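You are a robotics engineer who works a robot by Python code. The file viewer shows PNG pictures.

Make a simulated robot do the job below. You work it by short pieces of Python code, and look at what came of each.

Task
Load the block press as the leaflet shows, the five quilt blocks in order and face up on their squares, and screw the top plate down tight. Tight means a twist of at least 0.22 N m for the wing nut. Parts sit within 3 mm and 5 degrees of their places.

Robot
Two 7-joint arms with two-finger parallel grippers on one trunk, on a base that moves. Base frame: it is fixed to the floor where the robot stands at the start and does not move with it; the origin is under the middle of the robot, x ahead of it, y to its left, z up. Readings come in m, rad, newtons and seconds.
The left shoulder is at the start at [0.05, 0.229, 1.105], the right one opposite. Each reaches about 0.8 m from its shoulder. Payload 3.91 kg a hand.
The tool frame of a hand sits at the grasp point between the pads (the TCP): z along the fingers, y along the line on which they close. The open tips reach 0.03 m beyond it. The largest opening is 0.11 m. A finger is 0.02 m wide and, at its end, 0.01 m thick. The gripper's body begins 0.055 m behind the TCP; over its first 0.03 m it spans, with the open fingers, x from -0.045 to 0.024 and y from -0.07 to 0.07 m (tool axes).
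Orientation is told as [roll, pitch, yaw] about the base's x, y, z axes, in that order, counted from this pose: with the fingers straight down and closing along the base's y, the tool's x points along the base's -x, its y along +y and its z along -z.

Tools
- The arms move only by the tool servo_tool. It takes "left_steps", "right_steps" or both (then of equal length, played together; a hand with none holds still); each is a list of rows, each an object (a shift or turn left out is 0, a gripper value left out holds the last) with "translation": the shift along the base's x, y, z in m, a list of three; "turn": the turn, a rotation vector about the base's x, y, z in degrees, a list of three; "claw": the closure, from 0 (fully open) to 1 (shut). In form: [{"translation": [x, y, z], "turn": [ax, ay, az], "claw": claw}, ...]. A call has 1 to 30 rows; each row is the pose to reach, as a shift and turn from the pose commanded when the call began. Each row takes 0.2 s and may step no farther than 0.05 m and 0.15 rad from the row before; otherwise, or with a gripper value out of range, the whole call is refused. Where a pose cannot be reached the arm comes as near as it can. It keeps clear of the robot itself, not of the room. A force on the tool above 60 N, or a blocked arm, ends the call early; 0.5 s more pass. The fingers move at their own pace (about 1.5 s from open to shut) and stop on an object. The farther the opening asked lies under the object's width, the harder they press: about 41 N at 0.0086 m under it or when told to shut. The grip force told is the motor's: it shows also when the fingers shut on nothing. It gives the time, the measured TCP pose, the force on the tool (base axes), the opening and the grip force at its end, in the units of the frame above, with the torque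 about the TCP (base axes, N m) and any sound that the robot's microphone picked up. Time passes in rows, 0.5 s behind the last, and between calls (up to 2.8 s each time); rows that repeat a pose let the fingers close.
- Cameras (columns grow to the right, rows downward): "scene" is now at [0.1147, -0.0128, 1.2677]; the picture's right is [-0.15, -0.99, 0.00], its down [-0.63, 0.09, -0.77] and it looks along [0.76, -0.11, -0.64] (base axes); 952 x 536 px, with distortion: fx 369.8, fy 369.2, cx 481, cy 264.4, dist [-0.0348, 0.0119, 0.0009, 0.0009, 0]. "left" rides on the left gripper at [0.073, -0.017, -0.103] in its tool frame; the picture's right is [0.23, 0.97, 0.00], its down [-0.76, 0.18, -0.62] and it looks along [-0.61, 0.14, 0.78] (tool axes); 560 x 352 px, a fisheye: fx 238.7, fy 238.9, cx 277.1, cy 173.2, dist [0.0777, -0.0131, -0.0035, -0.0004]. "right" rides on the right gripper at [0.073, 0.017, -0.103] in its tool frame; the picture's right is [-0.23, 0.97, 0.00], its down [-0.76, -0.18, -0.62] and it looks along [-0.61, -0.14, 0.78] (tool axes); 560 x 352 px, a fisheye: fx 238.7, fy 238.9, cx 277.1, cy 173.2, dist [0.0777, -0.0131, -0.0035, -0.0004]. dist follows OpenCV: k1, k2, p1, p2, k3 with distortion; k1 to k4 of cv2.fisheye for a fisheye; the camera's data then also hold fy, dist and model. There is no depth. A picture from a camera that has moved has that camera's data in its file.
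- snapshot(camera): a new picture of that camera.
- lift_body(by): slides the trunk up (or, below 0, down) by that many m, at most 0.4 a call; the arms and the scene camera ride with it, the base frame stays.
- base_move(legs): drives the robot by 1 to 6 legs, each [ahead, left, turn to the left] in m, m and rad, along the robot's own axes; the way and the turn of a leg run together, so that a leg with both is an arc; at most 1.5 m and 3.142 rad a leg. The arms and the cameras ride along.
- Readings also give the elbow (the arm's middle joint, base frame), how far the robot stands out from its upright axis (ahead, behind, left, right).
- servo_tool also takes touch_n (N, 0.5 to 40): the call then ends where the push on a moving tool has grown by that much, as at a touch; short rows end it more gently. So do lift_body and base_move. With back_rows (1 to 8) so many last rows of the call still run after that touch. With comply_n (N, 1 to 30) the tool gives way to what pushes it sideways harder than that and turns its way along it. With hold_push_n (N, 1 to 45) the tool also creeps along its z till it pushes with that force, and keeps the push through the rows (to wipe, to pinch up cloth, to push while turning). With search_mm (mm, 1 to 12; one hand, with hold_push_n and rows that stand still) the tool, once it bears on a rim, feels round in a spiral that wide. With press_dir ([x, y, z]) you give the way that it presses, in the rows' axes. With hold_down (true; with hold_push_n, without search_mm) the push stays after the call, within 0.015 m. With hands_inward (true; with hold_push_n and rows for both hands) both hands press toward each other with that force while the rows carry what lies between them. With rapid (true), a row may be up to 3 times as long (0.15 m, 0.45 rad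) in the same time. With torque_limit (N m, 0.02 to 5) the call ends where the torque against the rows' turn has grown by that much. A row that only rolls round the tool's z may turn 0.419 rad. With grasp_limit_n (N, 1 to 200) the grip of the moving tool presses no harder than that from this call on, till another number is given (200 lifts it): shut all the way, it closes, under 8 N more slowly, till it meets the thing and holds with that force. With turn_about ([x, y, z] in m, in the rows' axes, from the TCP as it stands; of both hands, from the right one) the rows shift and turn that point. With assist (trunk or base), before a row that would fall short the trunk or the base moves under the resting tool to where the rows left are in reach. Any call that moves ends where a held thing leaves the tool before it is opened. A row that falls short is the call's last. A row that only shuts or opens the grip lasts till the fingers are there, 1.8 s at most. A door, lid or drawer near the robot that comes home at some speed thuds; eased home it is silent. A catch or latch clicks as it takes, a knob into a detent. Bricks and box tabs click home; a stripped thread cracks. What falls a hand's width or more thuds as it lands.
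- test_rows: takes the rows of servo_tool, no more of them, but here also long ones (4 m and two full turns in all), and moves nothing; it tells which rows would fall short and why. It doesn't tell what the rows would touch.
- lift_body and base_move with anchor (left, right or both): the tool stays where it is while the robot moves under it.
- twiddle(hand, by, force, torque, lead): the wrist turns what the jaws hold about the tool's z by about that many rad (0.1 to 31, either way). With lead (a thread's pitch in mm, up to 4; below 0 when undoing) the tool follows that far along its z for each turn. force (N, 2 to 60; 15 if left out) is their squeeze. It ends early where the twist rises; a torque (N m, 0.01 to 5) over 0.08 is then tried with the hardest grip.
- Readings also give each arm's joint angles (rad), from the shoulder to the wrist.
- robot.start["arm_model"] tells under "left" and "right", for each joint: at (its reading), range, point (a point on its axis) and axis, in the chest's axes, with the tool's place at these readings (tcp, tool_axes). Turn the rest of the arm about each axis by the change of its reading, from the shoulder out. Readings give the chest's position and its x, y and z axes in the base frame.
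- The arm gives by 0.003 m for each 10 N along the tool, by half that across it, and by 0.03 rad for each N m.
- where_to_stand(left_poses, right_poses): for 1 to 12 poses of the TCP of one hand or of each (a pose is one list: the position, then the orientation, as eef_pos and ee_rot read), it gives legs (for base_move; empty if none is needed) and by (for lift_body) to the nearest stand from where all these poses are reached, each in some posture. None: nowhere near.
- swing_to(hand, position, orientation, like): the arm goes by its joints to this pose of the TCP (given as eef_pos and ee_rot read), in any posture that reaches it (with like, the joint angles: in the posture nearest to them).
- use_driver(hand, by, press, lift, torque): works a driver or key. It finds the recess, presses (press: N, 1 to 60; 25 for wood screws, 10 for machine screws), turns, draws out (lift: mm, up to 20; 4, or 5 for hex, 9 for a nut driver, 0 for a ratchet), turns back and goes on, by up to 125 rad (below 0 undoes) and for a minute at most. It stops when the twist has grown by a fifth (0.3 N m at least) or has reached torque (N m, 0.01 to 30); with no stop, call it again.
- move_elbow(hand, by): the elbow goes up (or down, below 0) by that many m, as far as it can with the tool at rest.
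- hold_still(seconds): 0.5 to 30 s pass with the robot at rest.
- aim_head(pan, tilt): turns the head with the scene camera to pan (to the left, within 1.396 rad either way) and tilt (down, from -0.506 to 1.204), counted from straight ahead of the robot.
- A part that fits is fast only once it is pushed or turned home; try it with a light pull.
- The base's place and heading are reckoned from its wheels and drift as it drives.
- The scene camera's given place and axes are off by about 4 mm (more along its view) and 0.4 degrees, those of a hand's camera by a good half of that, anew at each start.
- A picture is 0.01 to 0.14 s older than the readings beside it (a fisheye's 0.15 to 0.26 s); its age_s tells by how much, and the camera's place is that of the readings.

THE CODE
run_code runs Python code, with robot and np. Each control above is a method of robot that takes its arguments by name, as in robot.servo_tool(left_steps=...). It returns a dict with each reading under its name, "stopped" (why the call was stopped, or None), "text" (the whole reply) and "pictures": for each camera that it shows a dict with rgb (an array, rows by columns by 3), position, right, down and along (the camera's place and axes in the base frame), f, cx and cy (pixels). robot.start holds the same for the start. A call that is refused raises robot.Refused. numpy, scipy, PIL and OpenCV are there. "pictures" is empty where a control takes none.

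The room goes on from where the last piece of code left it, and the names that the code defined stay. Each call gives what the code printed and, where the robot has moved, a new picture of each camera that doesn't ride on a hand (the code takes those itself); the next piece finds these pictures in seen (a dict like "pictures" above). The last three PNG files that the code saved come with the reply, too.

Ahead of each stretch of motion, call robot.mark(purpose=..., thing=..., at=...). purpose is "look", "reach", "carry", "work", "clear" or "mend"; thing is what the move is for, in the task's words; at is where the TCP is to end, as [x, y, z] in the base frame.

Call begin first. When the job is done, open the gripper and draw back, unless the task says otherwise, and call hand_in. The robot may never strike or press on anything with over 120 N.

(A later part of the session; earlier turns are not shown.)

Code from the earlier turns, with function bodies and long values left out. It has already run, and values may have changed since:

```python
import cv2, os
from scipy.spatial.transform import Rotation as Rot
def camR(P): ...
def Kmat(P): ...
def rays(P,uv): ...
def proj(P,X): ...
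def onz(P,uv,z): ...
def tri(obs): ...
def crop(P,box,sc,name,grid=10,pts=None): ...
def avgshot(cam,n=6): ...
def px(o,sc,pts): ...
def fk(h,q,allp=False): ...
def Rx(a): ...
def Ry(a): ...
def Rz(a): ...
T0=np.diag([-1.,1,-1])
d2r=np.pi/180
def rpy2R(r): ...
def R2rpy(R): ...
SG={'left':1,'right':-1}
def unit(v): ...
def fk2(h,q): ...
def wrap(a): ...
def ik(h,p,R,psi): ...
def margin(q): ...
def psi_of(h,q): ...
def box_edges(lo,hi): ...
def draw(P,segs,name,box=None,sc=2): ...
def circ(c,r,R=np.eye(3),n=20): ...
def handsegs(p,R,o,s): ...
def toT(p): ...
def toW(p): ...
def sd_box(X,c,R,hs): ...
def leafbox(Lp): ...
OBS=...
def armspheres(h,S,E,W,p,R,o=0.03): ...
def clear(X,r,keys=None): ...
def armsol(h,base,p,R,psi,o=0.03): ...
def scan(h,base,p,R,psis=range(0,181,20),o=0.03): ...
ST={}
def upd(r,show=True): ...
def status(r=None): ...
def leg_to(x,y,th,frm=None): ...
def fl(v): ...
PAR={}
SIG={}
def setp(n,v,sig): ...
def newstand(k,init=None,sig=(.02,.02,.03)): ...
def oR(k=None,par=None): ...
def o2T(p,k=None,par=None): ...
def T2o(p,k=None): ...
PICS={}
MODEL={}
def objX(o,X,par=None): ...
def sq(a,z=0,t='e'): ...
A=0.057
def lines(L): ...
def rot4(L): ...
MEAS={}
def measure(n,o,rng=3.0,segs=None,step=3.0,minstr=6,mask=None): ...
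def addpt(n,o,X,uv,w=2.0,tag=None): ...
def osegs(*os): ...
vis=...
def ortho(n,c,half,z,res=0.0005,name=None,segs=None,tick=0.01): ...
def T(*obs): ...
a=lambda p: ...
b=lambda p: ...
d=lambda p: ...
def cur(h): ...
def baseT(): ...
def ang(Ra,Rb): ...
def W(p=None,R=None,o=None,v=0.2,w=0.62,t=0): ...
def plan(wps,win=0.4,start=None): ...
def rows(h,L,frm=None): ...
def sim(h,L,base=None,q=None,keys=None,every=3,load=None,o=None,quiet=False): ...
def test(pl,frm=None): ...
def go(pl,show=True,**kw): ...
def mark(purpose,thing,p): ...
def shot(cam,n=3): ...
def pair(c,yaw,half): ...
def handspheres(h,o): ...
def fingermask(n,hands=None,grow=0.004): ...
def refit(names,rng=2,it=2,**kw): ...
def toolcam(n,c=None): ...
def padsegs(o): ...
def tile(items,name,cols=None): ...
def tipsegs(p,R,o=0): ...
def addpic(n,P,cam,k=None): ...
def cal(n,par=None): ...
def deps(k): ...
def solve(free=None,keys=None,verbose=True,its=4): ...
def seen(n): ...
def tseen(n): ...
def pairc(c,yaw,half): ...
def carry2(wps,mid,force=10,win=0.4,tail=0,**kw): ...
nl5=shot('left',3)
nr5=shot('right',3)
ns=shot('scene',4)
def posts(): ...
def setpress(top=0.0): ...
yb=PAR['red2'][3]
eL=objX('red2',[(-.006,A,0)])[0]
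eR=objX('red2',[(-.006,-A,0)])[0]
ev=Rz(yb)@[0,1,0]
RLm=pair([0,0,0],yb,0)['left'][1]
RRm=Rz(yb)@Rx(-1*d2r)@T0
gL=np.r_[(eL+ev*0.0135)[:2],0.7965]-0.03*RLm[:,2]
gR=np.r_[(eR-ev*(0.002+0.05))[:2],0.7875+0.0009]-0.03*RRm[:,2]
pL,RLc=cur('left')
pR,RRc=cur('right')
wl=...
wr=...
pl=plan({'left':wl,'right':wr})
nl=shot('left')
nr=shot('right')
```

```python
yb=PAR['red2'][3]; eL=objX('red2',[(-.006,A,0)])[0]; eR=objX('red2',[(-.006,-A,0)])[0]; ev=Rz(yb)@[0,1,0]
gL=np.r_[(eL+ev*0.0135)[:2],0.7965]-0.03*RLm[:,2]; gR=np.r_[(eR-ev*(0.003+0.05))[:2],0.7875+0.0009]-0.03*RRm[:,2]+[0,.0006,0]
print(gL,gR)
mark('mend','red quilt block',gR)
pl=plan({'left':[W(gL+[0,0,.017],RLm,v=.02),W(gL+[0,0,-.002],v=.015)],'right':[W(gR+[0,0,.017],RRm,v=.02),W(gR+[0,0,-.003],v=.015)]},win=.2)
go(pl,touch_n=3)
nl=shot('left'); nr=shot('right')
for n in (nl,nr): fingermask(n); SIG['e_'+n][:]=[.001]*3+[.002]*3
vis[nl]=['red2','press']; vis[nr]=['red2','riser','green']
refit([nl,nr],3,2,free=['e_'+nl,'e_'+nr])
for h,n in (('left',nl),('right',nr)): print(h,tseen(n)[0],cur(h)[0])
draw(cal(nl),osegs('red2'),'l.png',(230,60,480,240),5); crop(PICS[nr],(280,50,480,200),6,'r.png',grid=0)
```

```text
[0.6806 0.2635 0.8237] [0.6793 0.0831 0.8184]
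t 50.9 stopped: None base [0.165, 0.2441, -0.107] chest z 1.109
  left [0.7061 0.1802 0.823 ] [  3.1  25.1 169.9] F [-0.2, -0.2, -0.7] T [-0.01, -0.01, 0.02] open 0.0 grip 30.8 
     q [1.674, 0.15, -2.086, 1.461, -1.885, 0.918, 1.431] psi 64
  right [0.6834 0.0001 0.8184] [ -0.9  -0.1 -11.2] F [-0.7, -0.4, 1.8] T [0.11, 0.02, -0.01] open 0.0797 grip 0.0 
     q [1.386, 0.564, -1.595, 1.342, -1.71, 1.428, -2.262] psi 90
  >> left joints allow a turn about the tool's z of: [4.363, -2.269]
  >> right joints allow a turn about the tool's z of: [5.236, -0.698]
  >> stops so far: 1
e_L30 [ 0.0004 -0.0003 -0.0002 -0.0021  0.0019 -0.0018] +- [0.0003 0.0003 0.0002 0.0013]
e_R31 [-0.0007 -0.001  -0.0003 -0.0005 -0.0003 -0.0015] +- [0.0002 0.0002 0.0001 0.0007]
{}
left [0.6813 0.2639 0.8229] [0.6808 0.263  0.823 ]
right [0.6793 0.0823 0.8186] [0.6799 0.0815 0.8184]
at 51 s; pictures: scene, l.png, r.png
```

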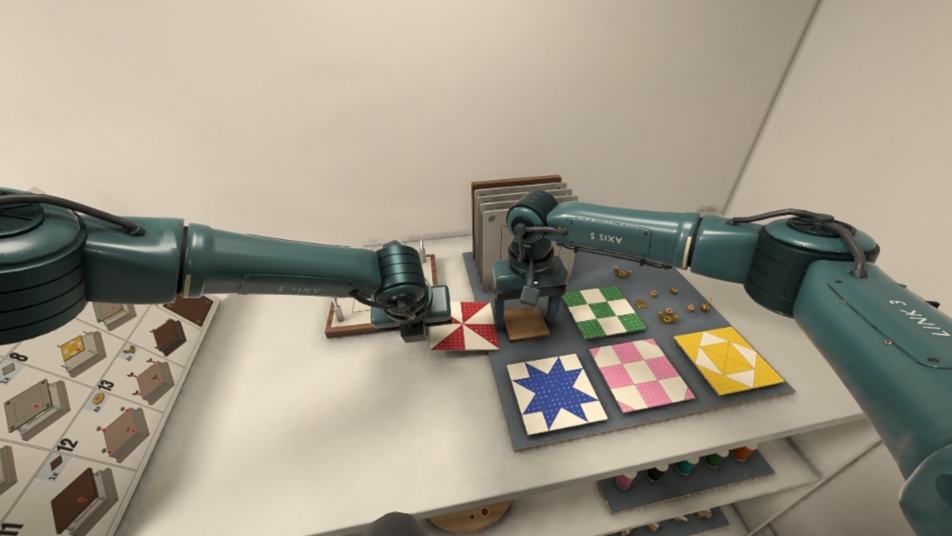

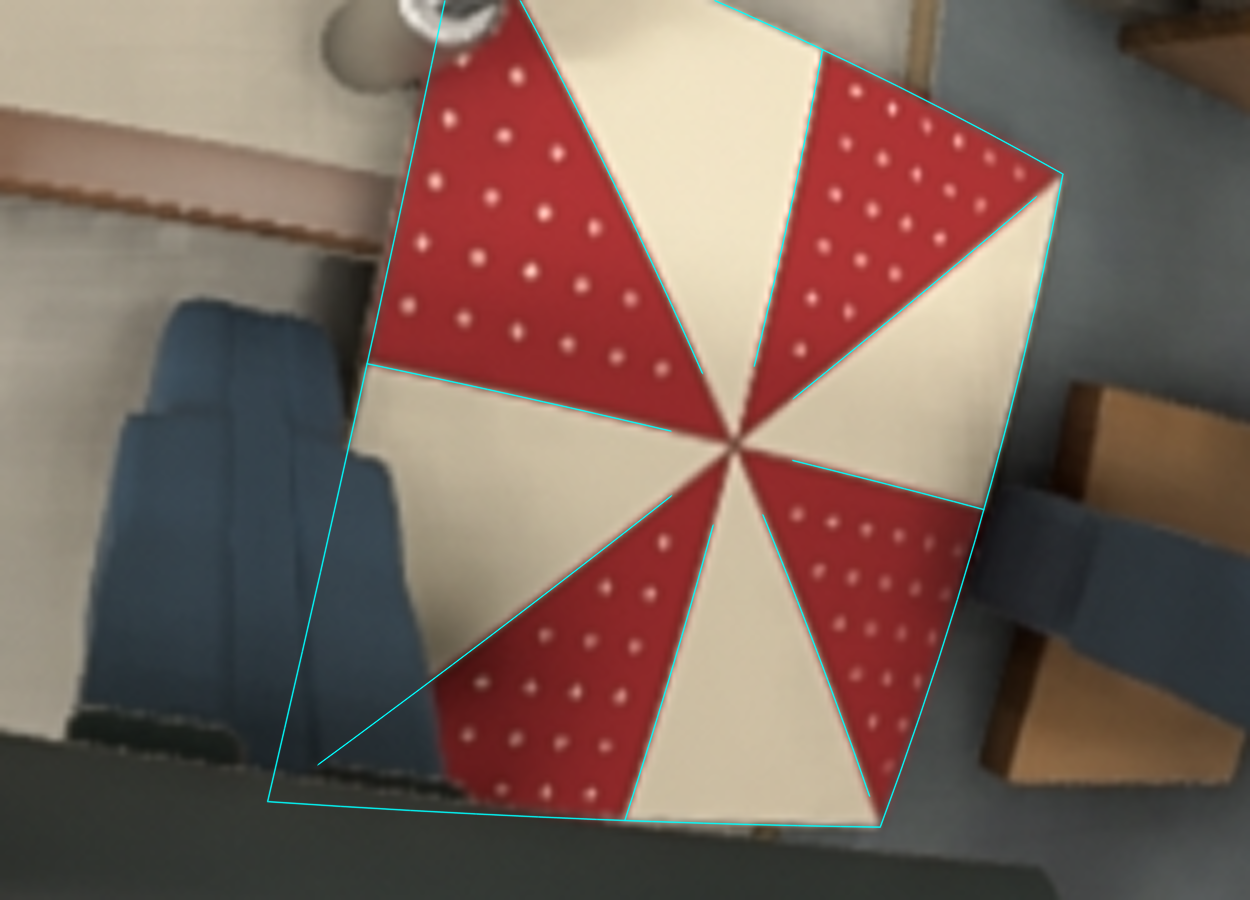

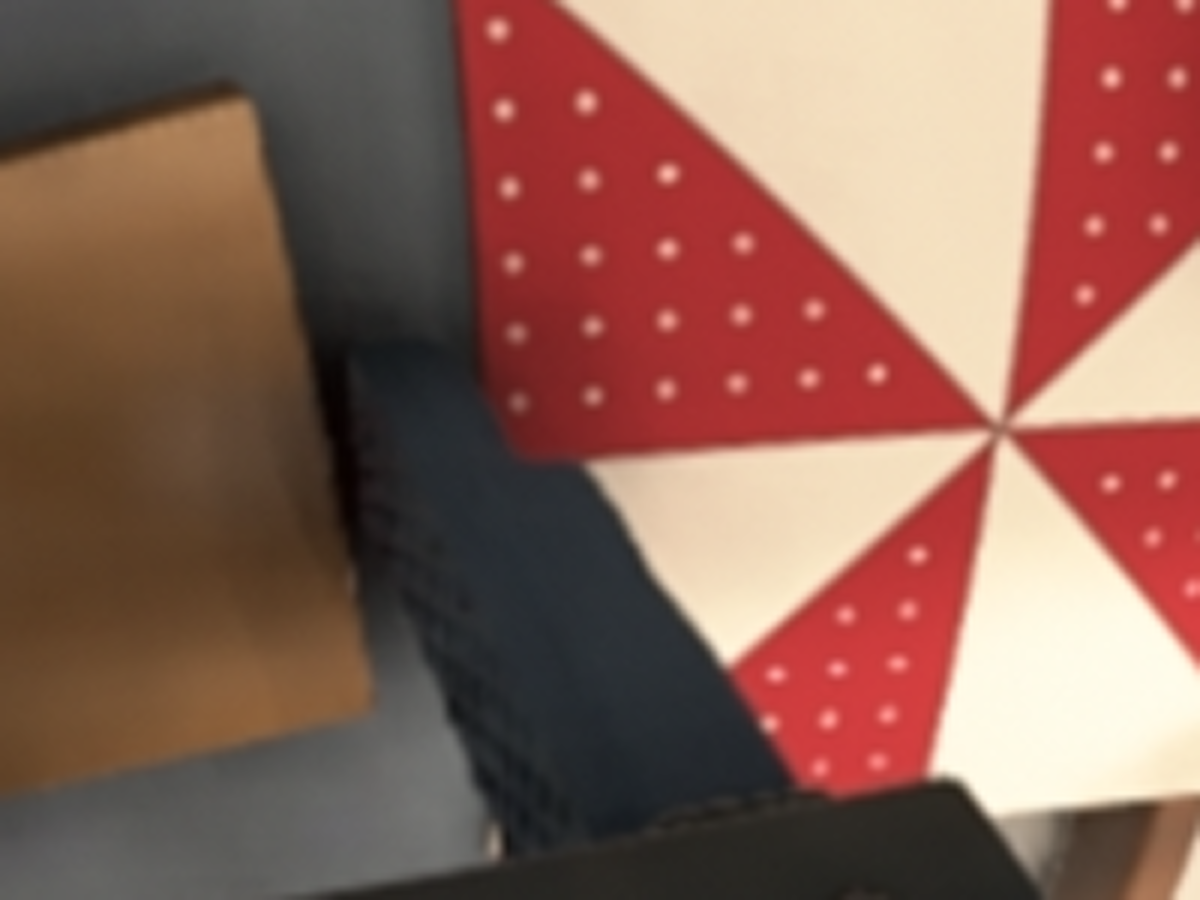

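```python
mark('mend','red quilt block',gR+[0,0,.016])
upd(robot.servo_tool(left_steps=[{}]*6,right_steps=[{}]*6,hold_push_n=7,hands_inward=True))
mid=PAR['red2'][:3].copy()
carry2([([0,0,.017],0,.015)],mid,force=7,tail=2)
nl=shot('left'); nr=shot('right')
for n in (nl,nr): fingermask(n); SIG['e_'+n][:]=[.001]*3+[.002]*3
setp('held',PAR['red2']+[0,0,.015,0,0,0,0],[.01,.01,.01,.05,.0005,.05,.05])
draw(cal(nl),osegs('held'),'l.png',(230,60,480,240),5); draw(cal(nr),osegs('held'),'r.png',(280,20,520,200),5)
```

```text
t 52.6 stopped: None base [0.165, 0.2441, -0.107] chest z 1.1089
  left [0.7048 0.1751 0.8223] [  2.6  25.3 170.1] F [1.2, 5.2, 0.7] T [0.09, -0.04, 0.01] open 0.0 grip 32.0 
     q [1.667, 0.131, -2.082, 1.442, -1.88, 0.93, 1.431] psi 64
  right [0.6835 0.0057 0.8187] [ -1.3  -0.2 -11.4] F [-1.3, -7.7, 5.1] T [-0.01, 0.01, 0.06] open 0.0789 grip 0.1 
     q [1.386, 0.552, -1.597, 1.339, -1.714, 1.433, -2.25] psi 90
  >> left_mean force: [0.43, 2.66, 0.16]
  >> right_mean force: [-0.94, -5.28, 3.37]
  >> left joints allow a turn about the tool's z of: [4.363, -2.269]
  >> right joints allow a turn about the tool's z of: [5.236, -0.698]
  >> stops so far: 1
t 54.8 stopped: None base [0.165, 0.2441, -0.107] chest z 1.1089
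  left [0.7053 0.1756 0.8388] [  2.6  25.  170.2] F [1.2, 7.3, 1.2] T [0.17, -0.04, 0.07] open 0.0 grip 31.1 
     q [1.696, 0.14, -2.061, 1.461, -1.854, 0.956, 1.417] psi 64
  right [0.6845 0.0073 0.833 ] [ -1.8  -0.1 -11.5] F [-1.2, -6.9, -1.0] T [-0.24, 0.03, 0.07] open 0.0789 grip 0.0 
     q [1.41, 0.55, -1.59, 1.349, -1.703, 1.466, -2.241] psi 90
  >> left_mean force: [1.11, 6.87, 1.11]
  >> right_mean force: [-1.17, -6.92, -0.89]
  >> left joints allow a turn about the tool's z of: [4.363, -2.269]
  >> right joints allow a turn about the tool's z of: [5.236, -0.698]
  >> stops so far: 1
at 55 s; pictures: scene, l.png, r.png
```

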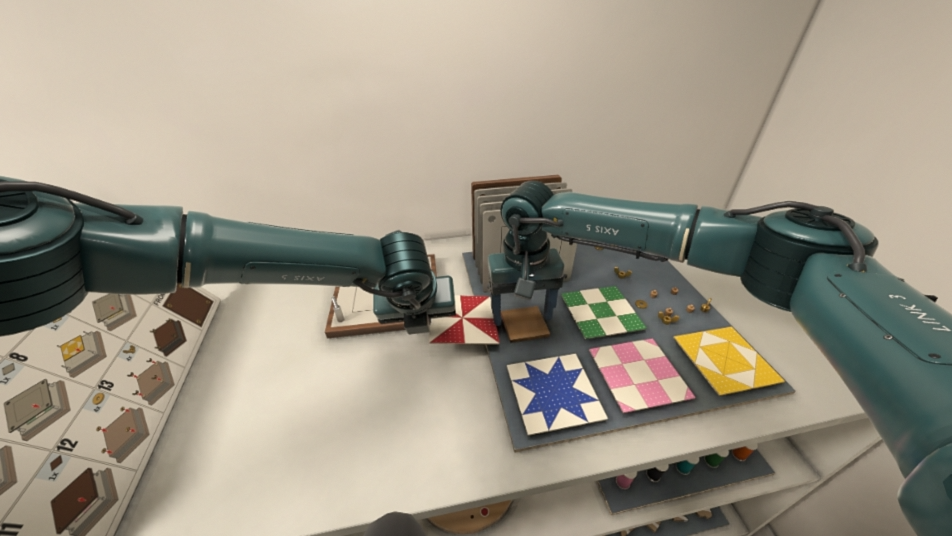

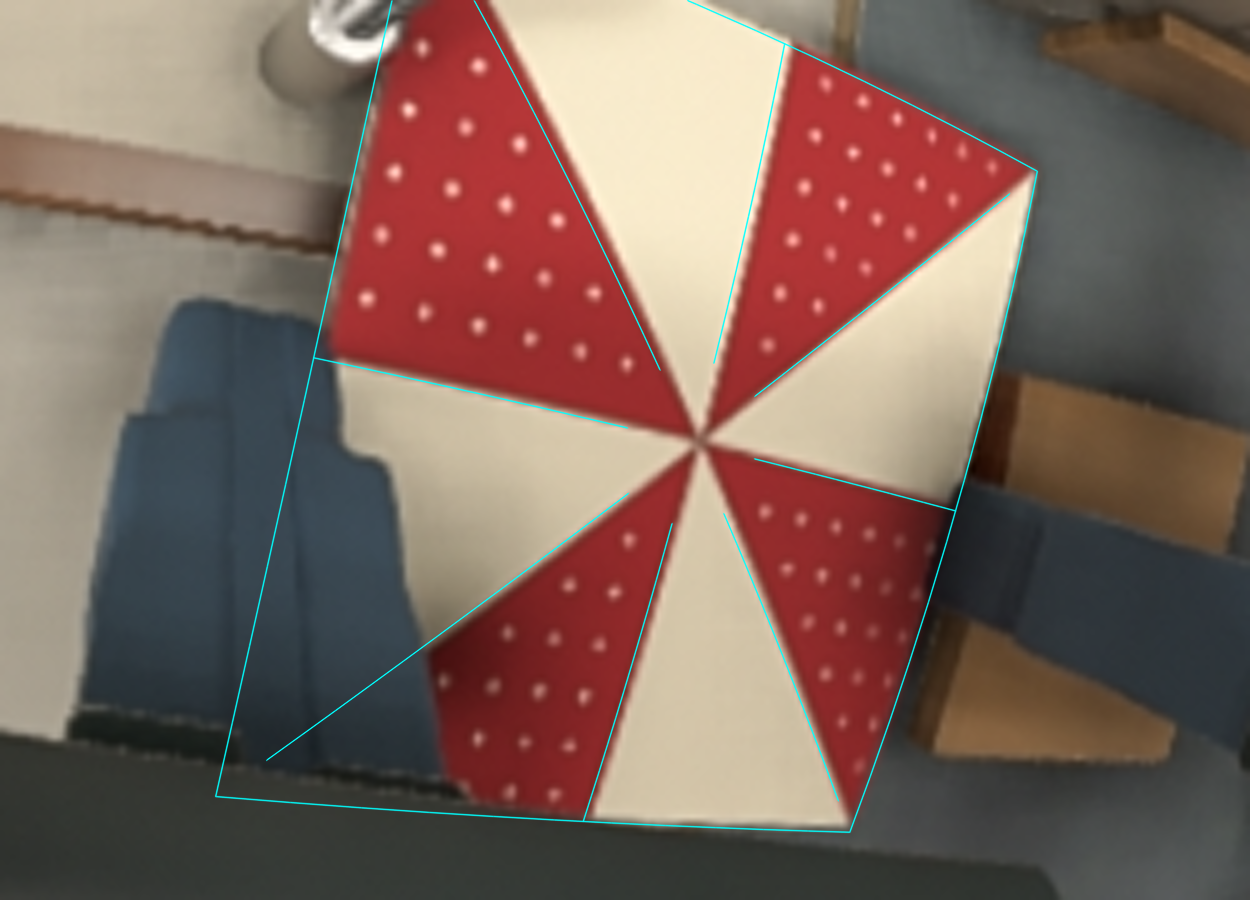

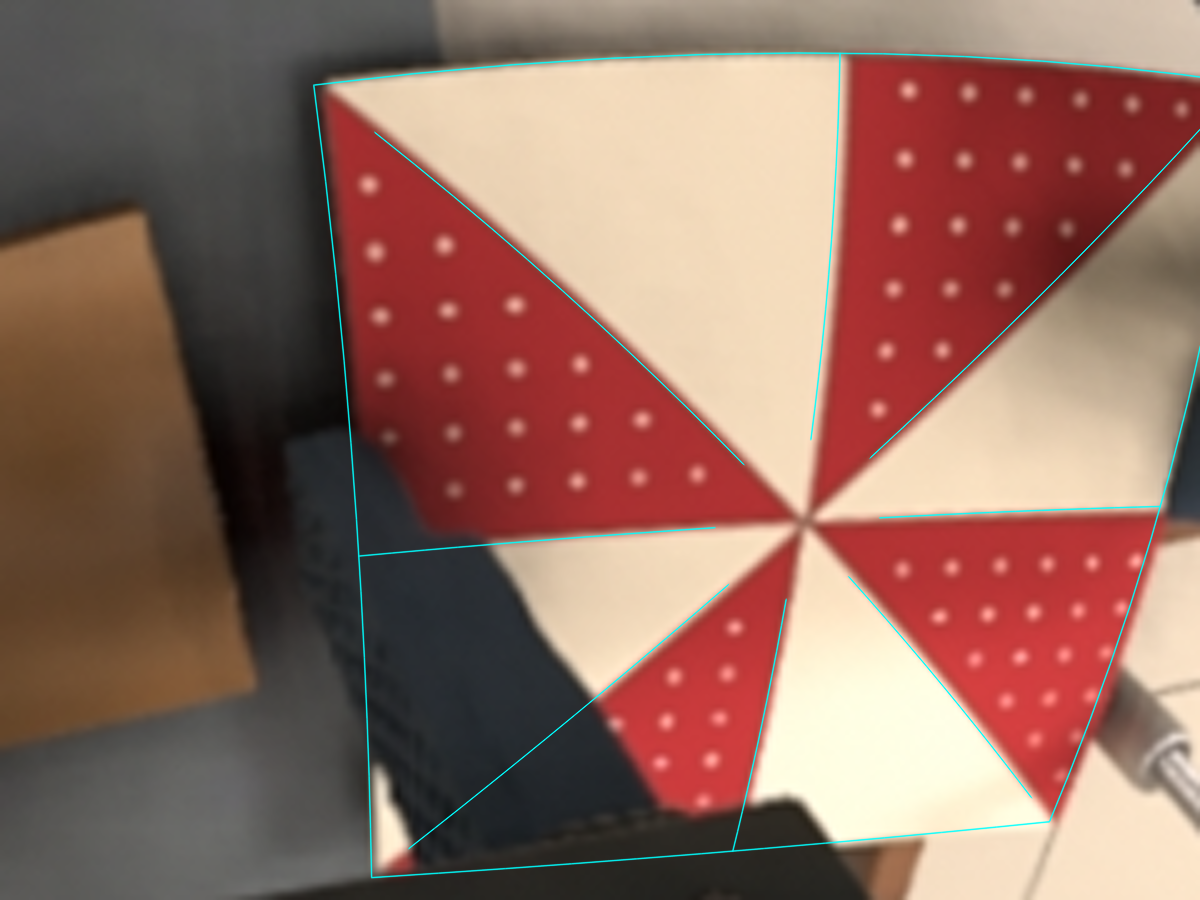

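```python
vis[nl]=['held']; vis[nr]=['held']
refit([nl,nr],3,2,free=['held'])
H=PAR['held'].copy()
for n in (nl,nr): del MEAS[(n,'held')]; del vis[n]
mid=H[:3].copy(); tgt=np.array([0.6755,0.0836,mid[2]])
mark('mend','red quilt block',cur('right')[0]+tgt-mid)
carry2([(tgt-mid,0,.03)],mid,force=7,win=.8)
print(np.linalg.norm(cur('left')[0]-cur('right')[0]))
```

```text
held [ 0.6937  0.1909  0.8117 -0.0779  1.0014  0.0019  0.1419] +- [0.0001 0.0001 0.0001 0.0013]
{'L32/held': (89, 0.59)}
t 59.7 stopped: None base [0.165, 0.2441, -0.107] chest z 1.1089
  left [0.6753 0.0706 0.8394] [  2.6  25.  170.1] F [-0.2, 7.4, 0.3] T [0.12, 0.0, -0.05] open 0.0 grip 31.9 
     q [1.63, -0.155, -1.993, 1.206, -1.813, 1.047, 1.44] psi 67
  right [ 0.6523 -0.0963  0.835 ] [ -1.8  -0.1 -11.5] F [-0.6, -6.8, -1.4] T [-0.25, 0.01, -0.13] open 0.079 grip 0.0 
     q [1.398, 0.822, -1.578, 1.459, -1.698, 1.445, -2.402] psi 89
  >> left joints allow a turn about the tool's z of: [4.363, -1.571]
  >> right joints allow a turn about the tool's z of: [5.411, -0.524]
  >> stops so far: 1
0.1685347738598774
at 60 s; pictures: scene
```

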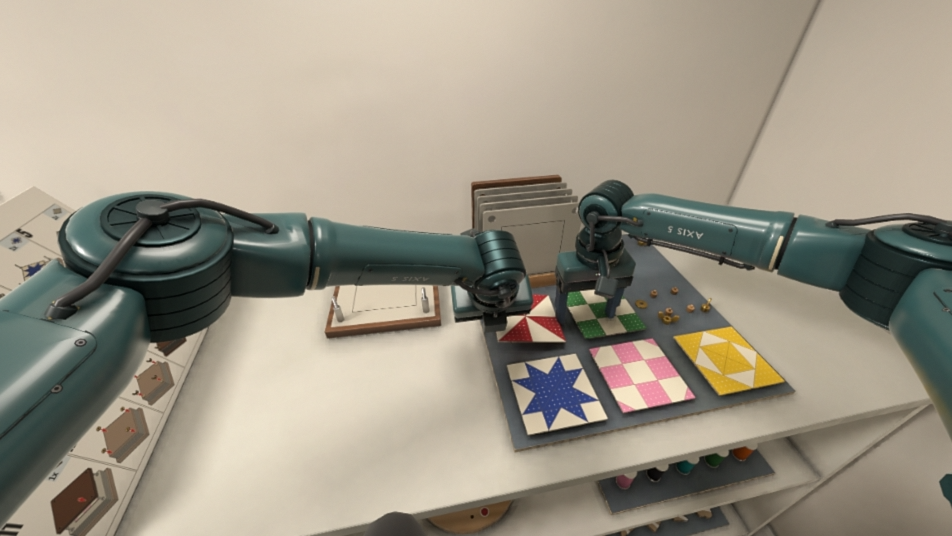

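```python
Rfix=(Rz(H[3])@Ry(H[5])@Rx(H[6])).T
mid=tgt+[0,0,.001]
carry2([(np.array([0,0,-.002]),Rot.from_rotvec(Rot.from_matrix(Rfix).as_rotvec()*.6).as_matrix(),.0015),(np.array([0,0,-.0115]),Rfix,.007)],mid,force=7,win=.4,tail=1)
nl=shot('left'); nr=shot('right')
for n in (nl,nr): fingermask(n); SIG['e_'+n][:]=[.001]*3+[.002]*3
setp('held',[.6755,.0836,.8012,0,1.002,0,0],[.01,.01,.01,.05,.0005,.05,.05])
vis[nl]=['held','press']; vis[nr]=['held','pink']
refit([nl,nr],3,3,free=['held','e_'+nl,'e_'+nr])
draw(cal(nl),osegs('held','green'),'l.png'); draw(cal(nr),osegs('held','green'),'r.png')
for n in (nl,nr): del MEAS[(n,'held')]; vis[n].remove('held')
```

```text
t 63.3 stopped: None base [0.165, 0.2441, -0.107] chest z 1.109
  left [0.67   0.0729 0.8204] [ 11.3  24.9 178. ] F [0.0, 8.4, 2.6] T [0.17, -0.02, 0.0] open 0.0 grip 31.5 
     q [1.585, -0.094, -1.998, 1.279, -1.911, 0.941, 1.614] psi 69
  right [ 0.6614 -0.0946  0.8365] [-9.6 -0.5 -7.3] F [-0.5, -6.5, 0.0] T [-0.25, 0.01, -0.04] open 0.079 grip 0.0 
     q [1.433, 0.75, -1.628, 1.436, -1.784, 1.513, -2.412] psi 87
  >> left joints allow a turn about the tool's z of: [4.538, -1.92]
  >> right joints allow a turn about the tool's z of: [5.76, -0.524]
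  >> stops so far: 1
held [ 0.6766  0.084   0.8009 -0.0109  1.002   0.0173  0.0238] +- [0.0002 0.0003 0.0006 0.0014]
e_L34 [ 0.001   0.0014  0.0018  0.0008 -0.0006 -0.0031] +- [0.0003 0.0005 0.0006 0.0018]
e_R35 [ 0.0001  0.0001  0.0014 -0.002   0.0007 -0.0021] +- [0.0003 0.0003 0.0004 0.0017]
{}
at 63 s; pictures: scene, l.png, r.png
```

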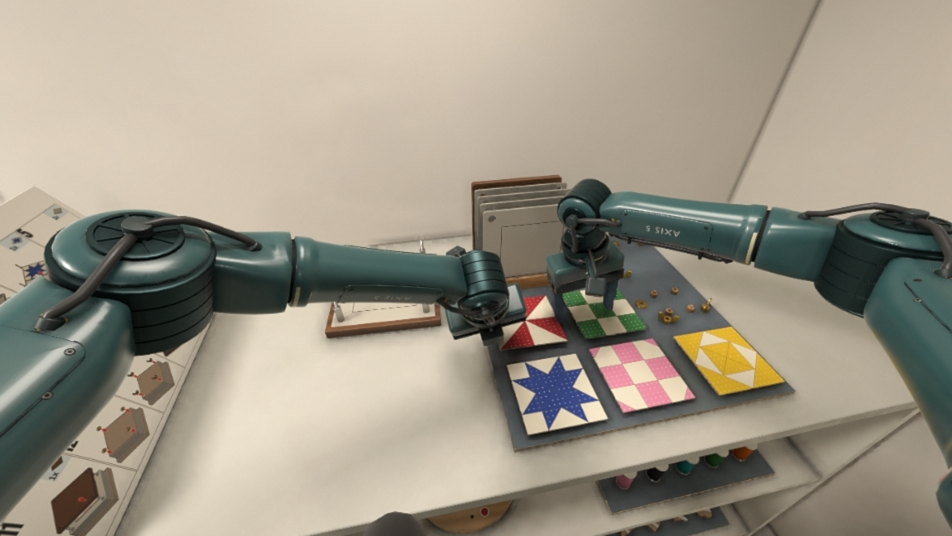

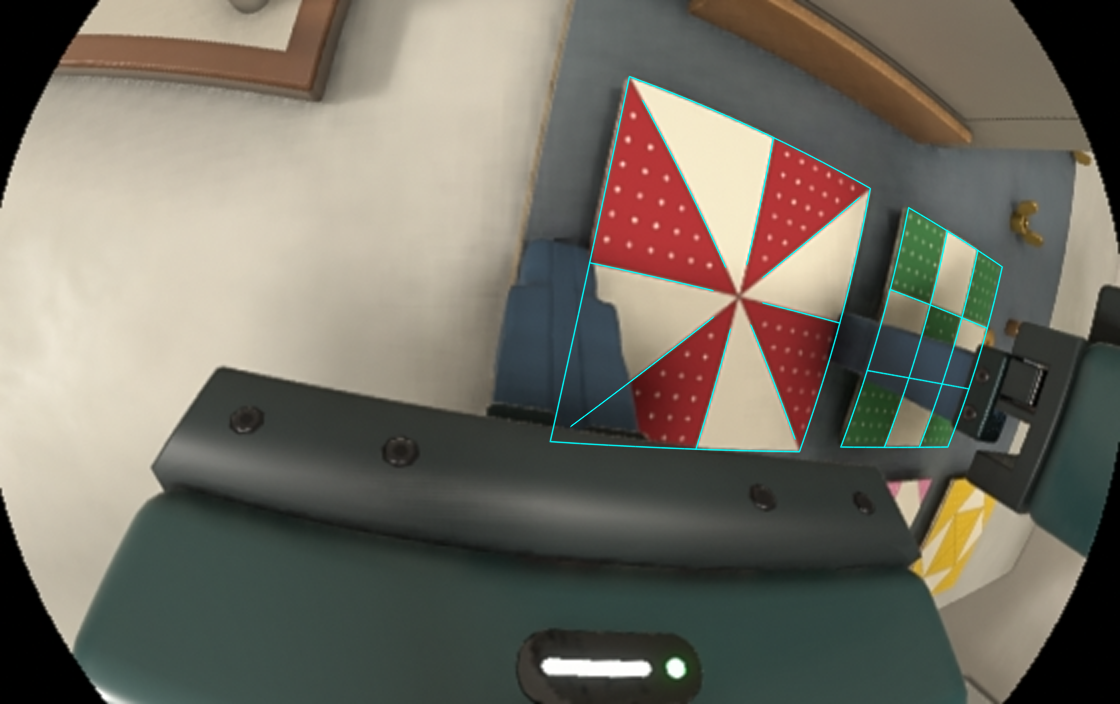

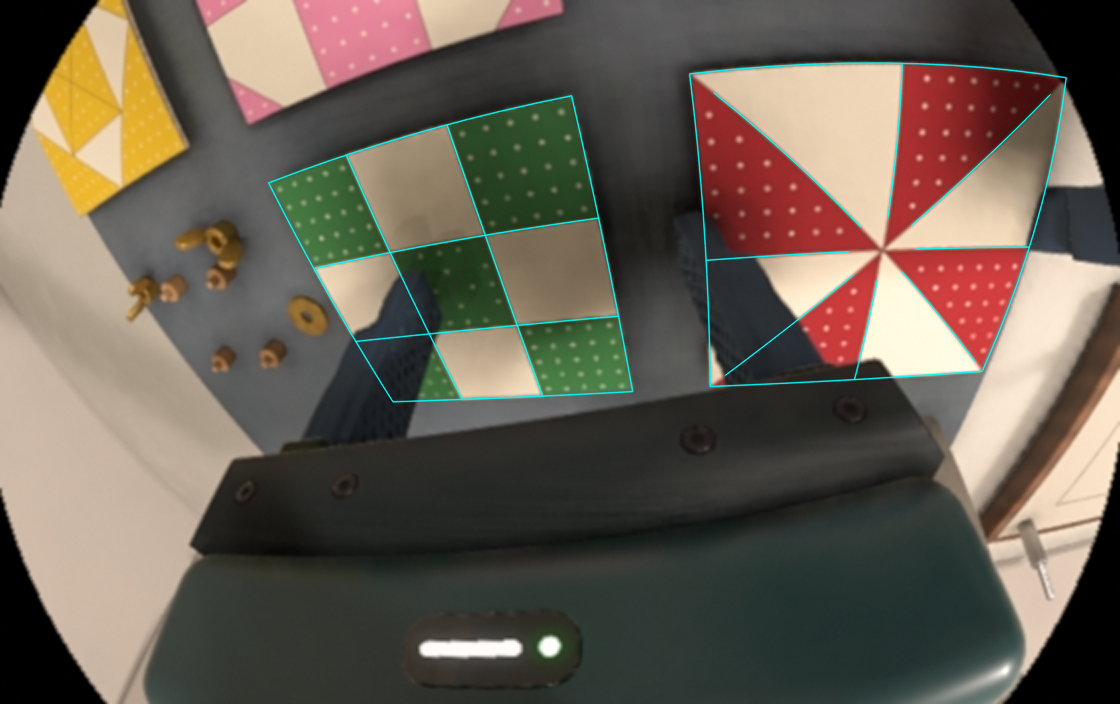

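```python
def part(d=0.008,n=3,yaw=0.0,dz=0.0):
    e=oR().T@Rz(yaw)@[0,1,0]; fr=np.linspace(0,1,n+1)[1:]
    return upd(robot.servo_tool(left_steps=[{'translation':fl(e*d*f+[0,0,dz*f])} for f in fr],right_steps=[{'translation':fl(-e*d*f+[0,0,dz*f])} for f in fr]),False)
mark('mend','red quilt block',cur('right')[0]+[0,-.008,0])
part(0.008)
LEAN=5*d2r
c=np.array([0.6766,0.084,0.7975]); g=pair(c+[0.001,0,0.018],0,0.0715)
pL,RLc=cur('left'); pR,RRc=cur('right')
pl=plan({'left':[W(pL+[0,.003,.004],v=.05),W(g['left'][0]+[0,.002,-.008],g['left'][1]),W(g['left'][0]),W(t=.4)],'right':[W(pR+[0,0,.025],v=.08),W(g['right'][0]+[0,-.012,.012],g['right'][1],0.0,t=1.0),W(g['right'][0],v=.05),W()]})
sim('left',pl['left'],quiet=True); sim('right',pl['right'],quiet=True); test(pl)
mark('mend','red quilt block',g['right'][0])
go(pl)
def looks(objsL,objsR,free=(),rng=3,verbose=1,n=2):
    nl=shot('left',n); nr=shot('right',n)
    for m in (nl,nr): fingermask(m); SIG['e_'+m][:]=[.001]*3+[.002]*3
    vis[nl]=list(objsL); vis[nr]=list(objsR)
    refit([nl,nr],rng,3,free=list(free)+['e_'+nl,'e_'+nr],verbose=verbose)
    for h,m in (('left',nl),('right',nr)): print(h,'seen',tseen(m)[0],'read',cur(h)[0])
    draw(cal(nl),osegs(*objsL),'l.png'); draw(cal(nr),osegs(*objsR),'r.png'); return nl,nr
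setp('red3',[*c,-.011,1.002],[.01,.01,.0003,.05,.0005]); MODEL['red3']=MODEL['red']
nl,nr=looks(['red3','green','press'],['red3','green','pink'],['red3'])
```

```text
left 13 rows; margin 0.28 dmax 0.521 {'leaf': (0.237, 1), 'rack': (0.081, 9), 'wall': (0.281, 12), 'rwall': (0.696, 12), 'table': (0.004, 0), 'press': (0.068, 6), 'post0': (0.087, 4), 'post1': (0.196, 3), 'post2': (0.278, 1), 'post3': (0.208, 0)}
right 13 rows; margin 0.48 dmax 0.487 {'leaf': (0.577, 10), 'rack': (0.07, 0), 'wall': (0.272, 0), 'rwall': (0.314, 7), 'table': (0.017, 0), 'press': (0.196, 0), 'post0': (0.209, 0), 'post1': (0.351, 12), 'post2': (0.4, 0), 'post3': (0.277, 0)}
test: every row is in reach
t 66.9 stopped: None base [0.165, 0.2441, -0.107] chest z 1.1089
  left [0.6782 0.0811 0.8402] [  5.4  24.9 175.6] F [0.5, -0.1, -0.9] T [-0.01, -0.02, -0.02] open 0.0 grip 32.0 
     q [1.628, -0.117, -1.984, 1.241, -1.836, 1.04, 1.529] psi 68
  right [ 0.6588 -0.0694  0.8419] [  5.1 -24.8  -8.9] F [0.1, 0.0, 0.1] T [-0.02, 0.01, 0.0] open 0.0 grip 31.9 
     q [1.328, 0.991, -1.557, 1.813, -2.051, 1.084, -2.185] psi 89
  >> left_mean force: [0.64, -0.03, -0.44]
  >> right_mean force: [-0.03, 0.34, -0.16]
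  >> left joints allow a turn about the tool's z of: [4.538, -1.571]
  >> right joints allow a turn about the tool's z of: [5.934, -0.873]
  >> stops so far: 1
red3 [ 0.6759  0.0833  0.7973 -0.0004  1.0018] +- [0.0001 0.0002 0.0002 0.0012]
e_L36 [-0.0001  0.0002  0.0005  0.0006  0.0008  0.0001] +- [0.0003 0.0003 0.0003 0.0012]
e_R37 [-0.0015 -0.0003 -0.0002 -0.0002 -0.0015 -0.0002] +- [0.0001 0.0002 0.0002 0.001 ]
{}
left seen [0.6669 0.1612 0.8406] read [0.665  0.1613 0.8402]
right seen [0.6635 0.009  0.843 ] read [0.6639 0.0095 0.8419]
at 67 s; pictures: scene, l.png, r.png
```

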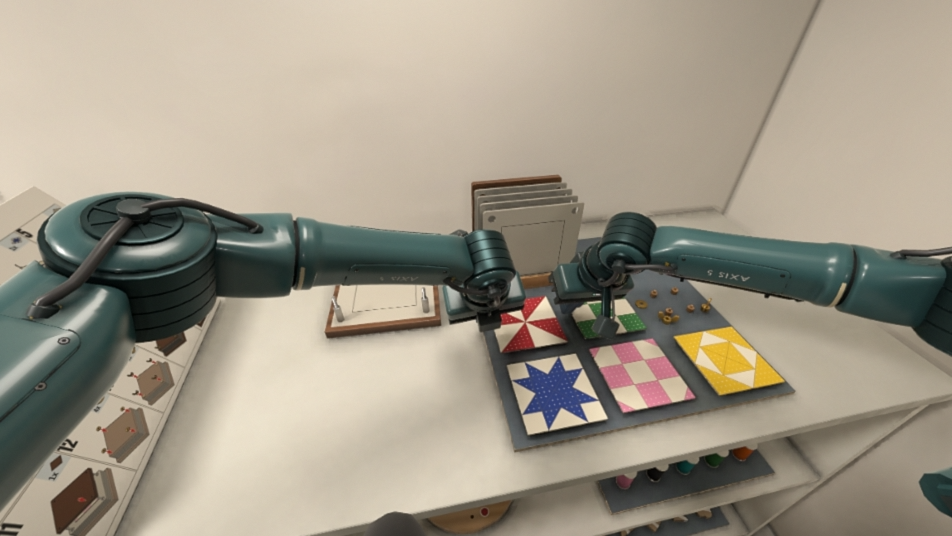

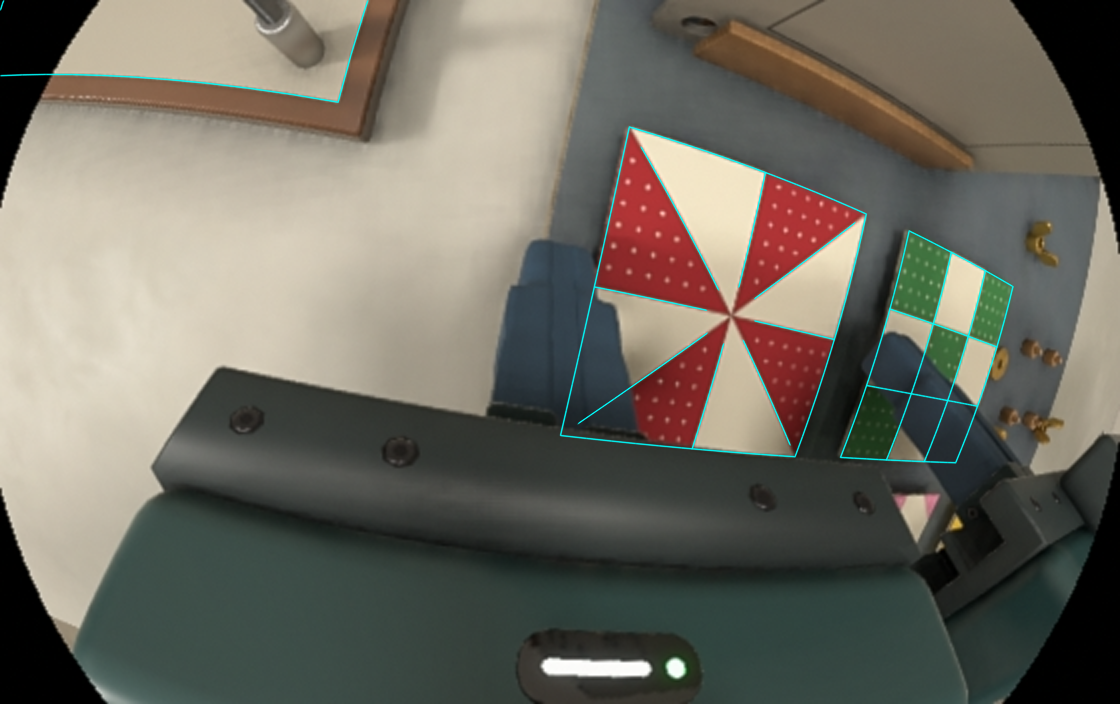

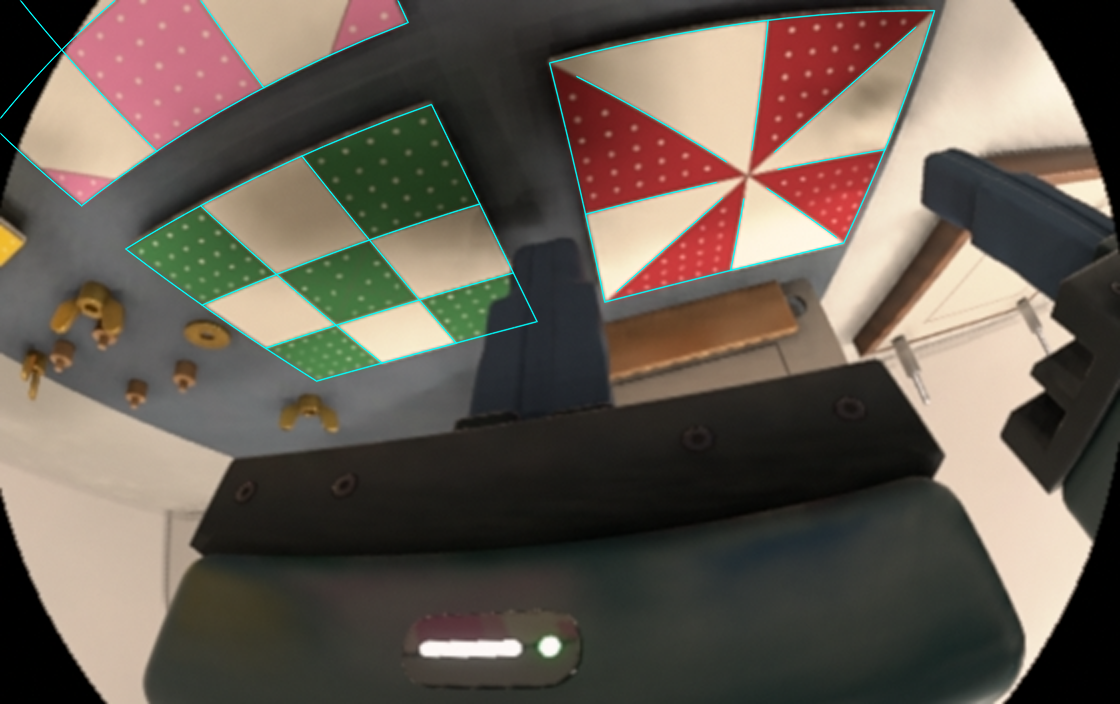

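```python
FS=14
def grip2(o,nl,nr,halfR=0.0690,halfL=0.0690,du=0.001):
    D={'left':tseen(nl)[0]-cur('left')[0],'right':tseen(nr)[0]-cur('right')[0]}
    c=PAR[o][:3]+[du,0,-0.0038]; gl=pair(c,PAR[o][3],halfL)['left']; gr=pair(c,PAR[o][3],halfR)['right']; g={'left':gl,'right':gr}
    pl=plan({h:[W(g[h][0]-D[h]+[0,0,.012],g[h][1],v=.03),W(g[h][0]-D[h],v=.03)] for h in SG},win=.2); go(pl,show=False)
    print('gripped at',[ (cur(h)[0]+D[h]-g[h][0]).round(4) for h in SG],[ST[h+'_wrist_force'] for h in SG])
def squeeze(n=6):
    upd(robot.servo_tool(left_steps=[{}]*n,right_steps=[{}]*n,hold_push_n=FS,hands_inward=True),False)
    print('squeeze',[ST[h+'_wrist_force'] for h in SG],gap())
def gap(): return round(float(np.linalg.norm(cur('left')[0]-cur('right')[0])),4)
def midtips(): return sum(cur(h)[0]+.03*cur(h)[1][:,2] for h in SG)/2
mark('mend','red quilt block',pair(PAR['red3'][:3],0,.069)['right'][0])
grip2('red3',nl,nr); squeeze()
off=PAR['red3'][:3]-midtips(); print(off)
PP=PAR['press']; mid=midtips()+off
mark('carry','red quilt block',pair([PP[0],PP[1],PP[2]+.005],PP[3],.067)['right'][0])
carry2([(np.array([mid[0],mid[1]+.01,.825])-mid,0,.045),(np.array([.70,.22,.876])-mid,PP[3]*.5,.045)],mid,force=FS,win=.8)
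print(gap())
```

```text
gripped at [array([ 0.002 , -0.0019,  0.0009]), array([-0.0008, -0.0012,  0.0019])] [[0.2, 0.0, -0.6], [0.3, -0.2, 0.1]]
squeeze [[1.5, 13.5, 1.2], [-1.3, -14.0, 0.9]] 0.1341
[-0.002   0.001   0.0036]
t 74.7 stopped: None base [0.165, 0.2441, -0.107] chest z 1.1089
  left [0.7184 0.2025 0.8981] [  4.5  24.8 174.6] F [1.9, 12.9, -0.6] T [0.26, -0.11, 0.12] open 0.0 grip 31.6 
     q [1.759, 0.262, -1.948, 1.524, -1.796, 1.059, 1.368] psi 69
  right [0.6997 0.07   0.8991] [  4.5 -24.9 -10.7] F [-1.7, -13.7, 0.0] T [-0.29, 0.16, -0.14] open 0.0 grip 31.3 
     q [1.433, 0.585, -1.506, 1.696, -2.065, 1.34, -1.929] psi 94
  >> left joints allow a turn about the tool's z of: [4.363, -1.745]
  >> right joints allow a turn about the tool's z of: [5.585, -1.222]
  >> stops so far: 1
0.1338
at 75 s; pictures: scene
```

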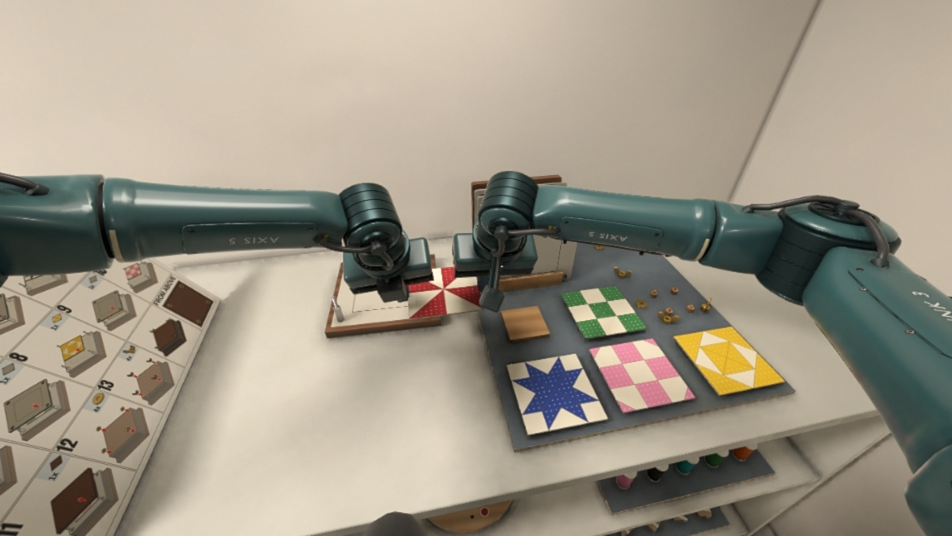

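```python
mid=midtips()+off; tgt=np.array([PP[0],PP[1],PP[2]+0.018])
carry2([(np.array([tgt[0],tgt[1],.874])-mid,PP[3]*.5,.047),(tgt-mid,PP[3]*.5,.045)],mid,force=FS,win=.6,tail=2)
print(gap())
def hover(col,extra=('press',)):
    m=midtips()+off; setp('held',[*m,PAR['press'][3],1.002,0,0],[.01,.01,.01,.05,.0005,.05,.05]); MODEL['held']=MODEL[col]
    nl=shot('left',3); nr=shot('right',3)
    for n in (nl,nr):
        k=fingermask(n); SIG['e_'+n][:]=[.001]*3+[.002]*3; vis[n]=[]
    for it in range(3):
        for n in (nl,nr):
            measure(n,'held',3 if it==0 else 2,mask=PICS[n]['mask'])
            k=PICS[n]['mask'].copy(); cv2.fillConvexPoly(k,cv2.convexHull(proj(cal(n),objX('held',np.vstack([np.linspace(a,b,8) for a,b,t in sq(.061)]))).astype(np.int32)),1)
            for o in extra: measure(n,o,3 if it==0 else 2,mask=k,minstr=3)
        solve(['held','e_'+nl,'e_'+nr],verbose=(it==2))
    draw(cal(nl),osegs('held',*extra),'l.png'); draw(cal(nr),osegs('held',*extra),'r.png')
    for n in (nl,nr): del MEAS[(n,'held')]
    print('held - press',(PAR['held'][:4]-PAR['press'][:4]).round(4),'lowest tips',[round((tseen(n)[0]+tseen(n)[1][:,2]*.03)[2]-.005,4) for n in (nl,nr)])
    return nl,nr
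nl,nr=hover('red')
```

```text
t 80.5 stopped: None base [0.165, 0.2441, -0.107] chest z 1.1089
  left [0.8451 0.291  0.8382] [  4.4  25.  173.5] F [1.9, 13.2, -1.0] T [0.28, -0.09, 0.14] open 0.0 grip 31.4 
     q [1.543, 0.286, -1.895, 0.977, -1.662, 0.902, 0.773] psi 74
  right [0.8262 0.1586 0.84  ] [  4.2 -25.  -11.8] F [-2.1, -13.0, 0.2] T [-0.31, 0.07, -0.07] open 0.0 grip 31.7 
     q [1.377, 0.003, -1.532, 0.754, -2.035, 1.122, -2.218] psi 96
  >> left_mean force: [1.87, 13.49, 0.01]
  >> right_mean force: [-2.5, -13.6, 0.42]
  >> left joints allow a turn about the tool's z of: [3.665, -2.269]
  >> right joints allow a turn about the tool's z of: [5.411, -0.698]
  >> stops so far: 1
0.1338
held [ 0.816   0.3213  0.8156 -0.0292  1.0017  0.002  -0.0017] +- [0.0002 0.0001 0.0002 0.0016]
e_L38 [ 0.001   0.0002 -0.0009 -0.0009 -0.0006 -0.0009] +- [0.0004 0.0003 0.0003 0.0016]
e_R39 [-0.     -0.0009 -0.001   0.0028  0.0006 -0.002 ] +- [0.0002 0.0003 0.0003 0.0015]
{}
held - press [ 0.0017 -0.0016  0.0179  0.0119] lowest tips [np.float64(0.8066), np.float64(0.8065)]
at 81 s; pictures: scene, l.png, r.png
```

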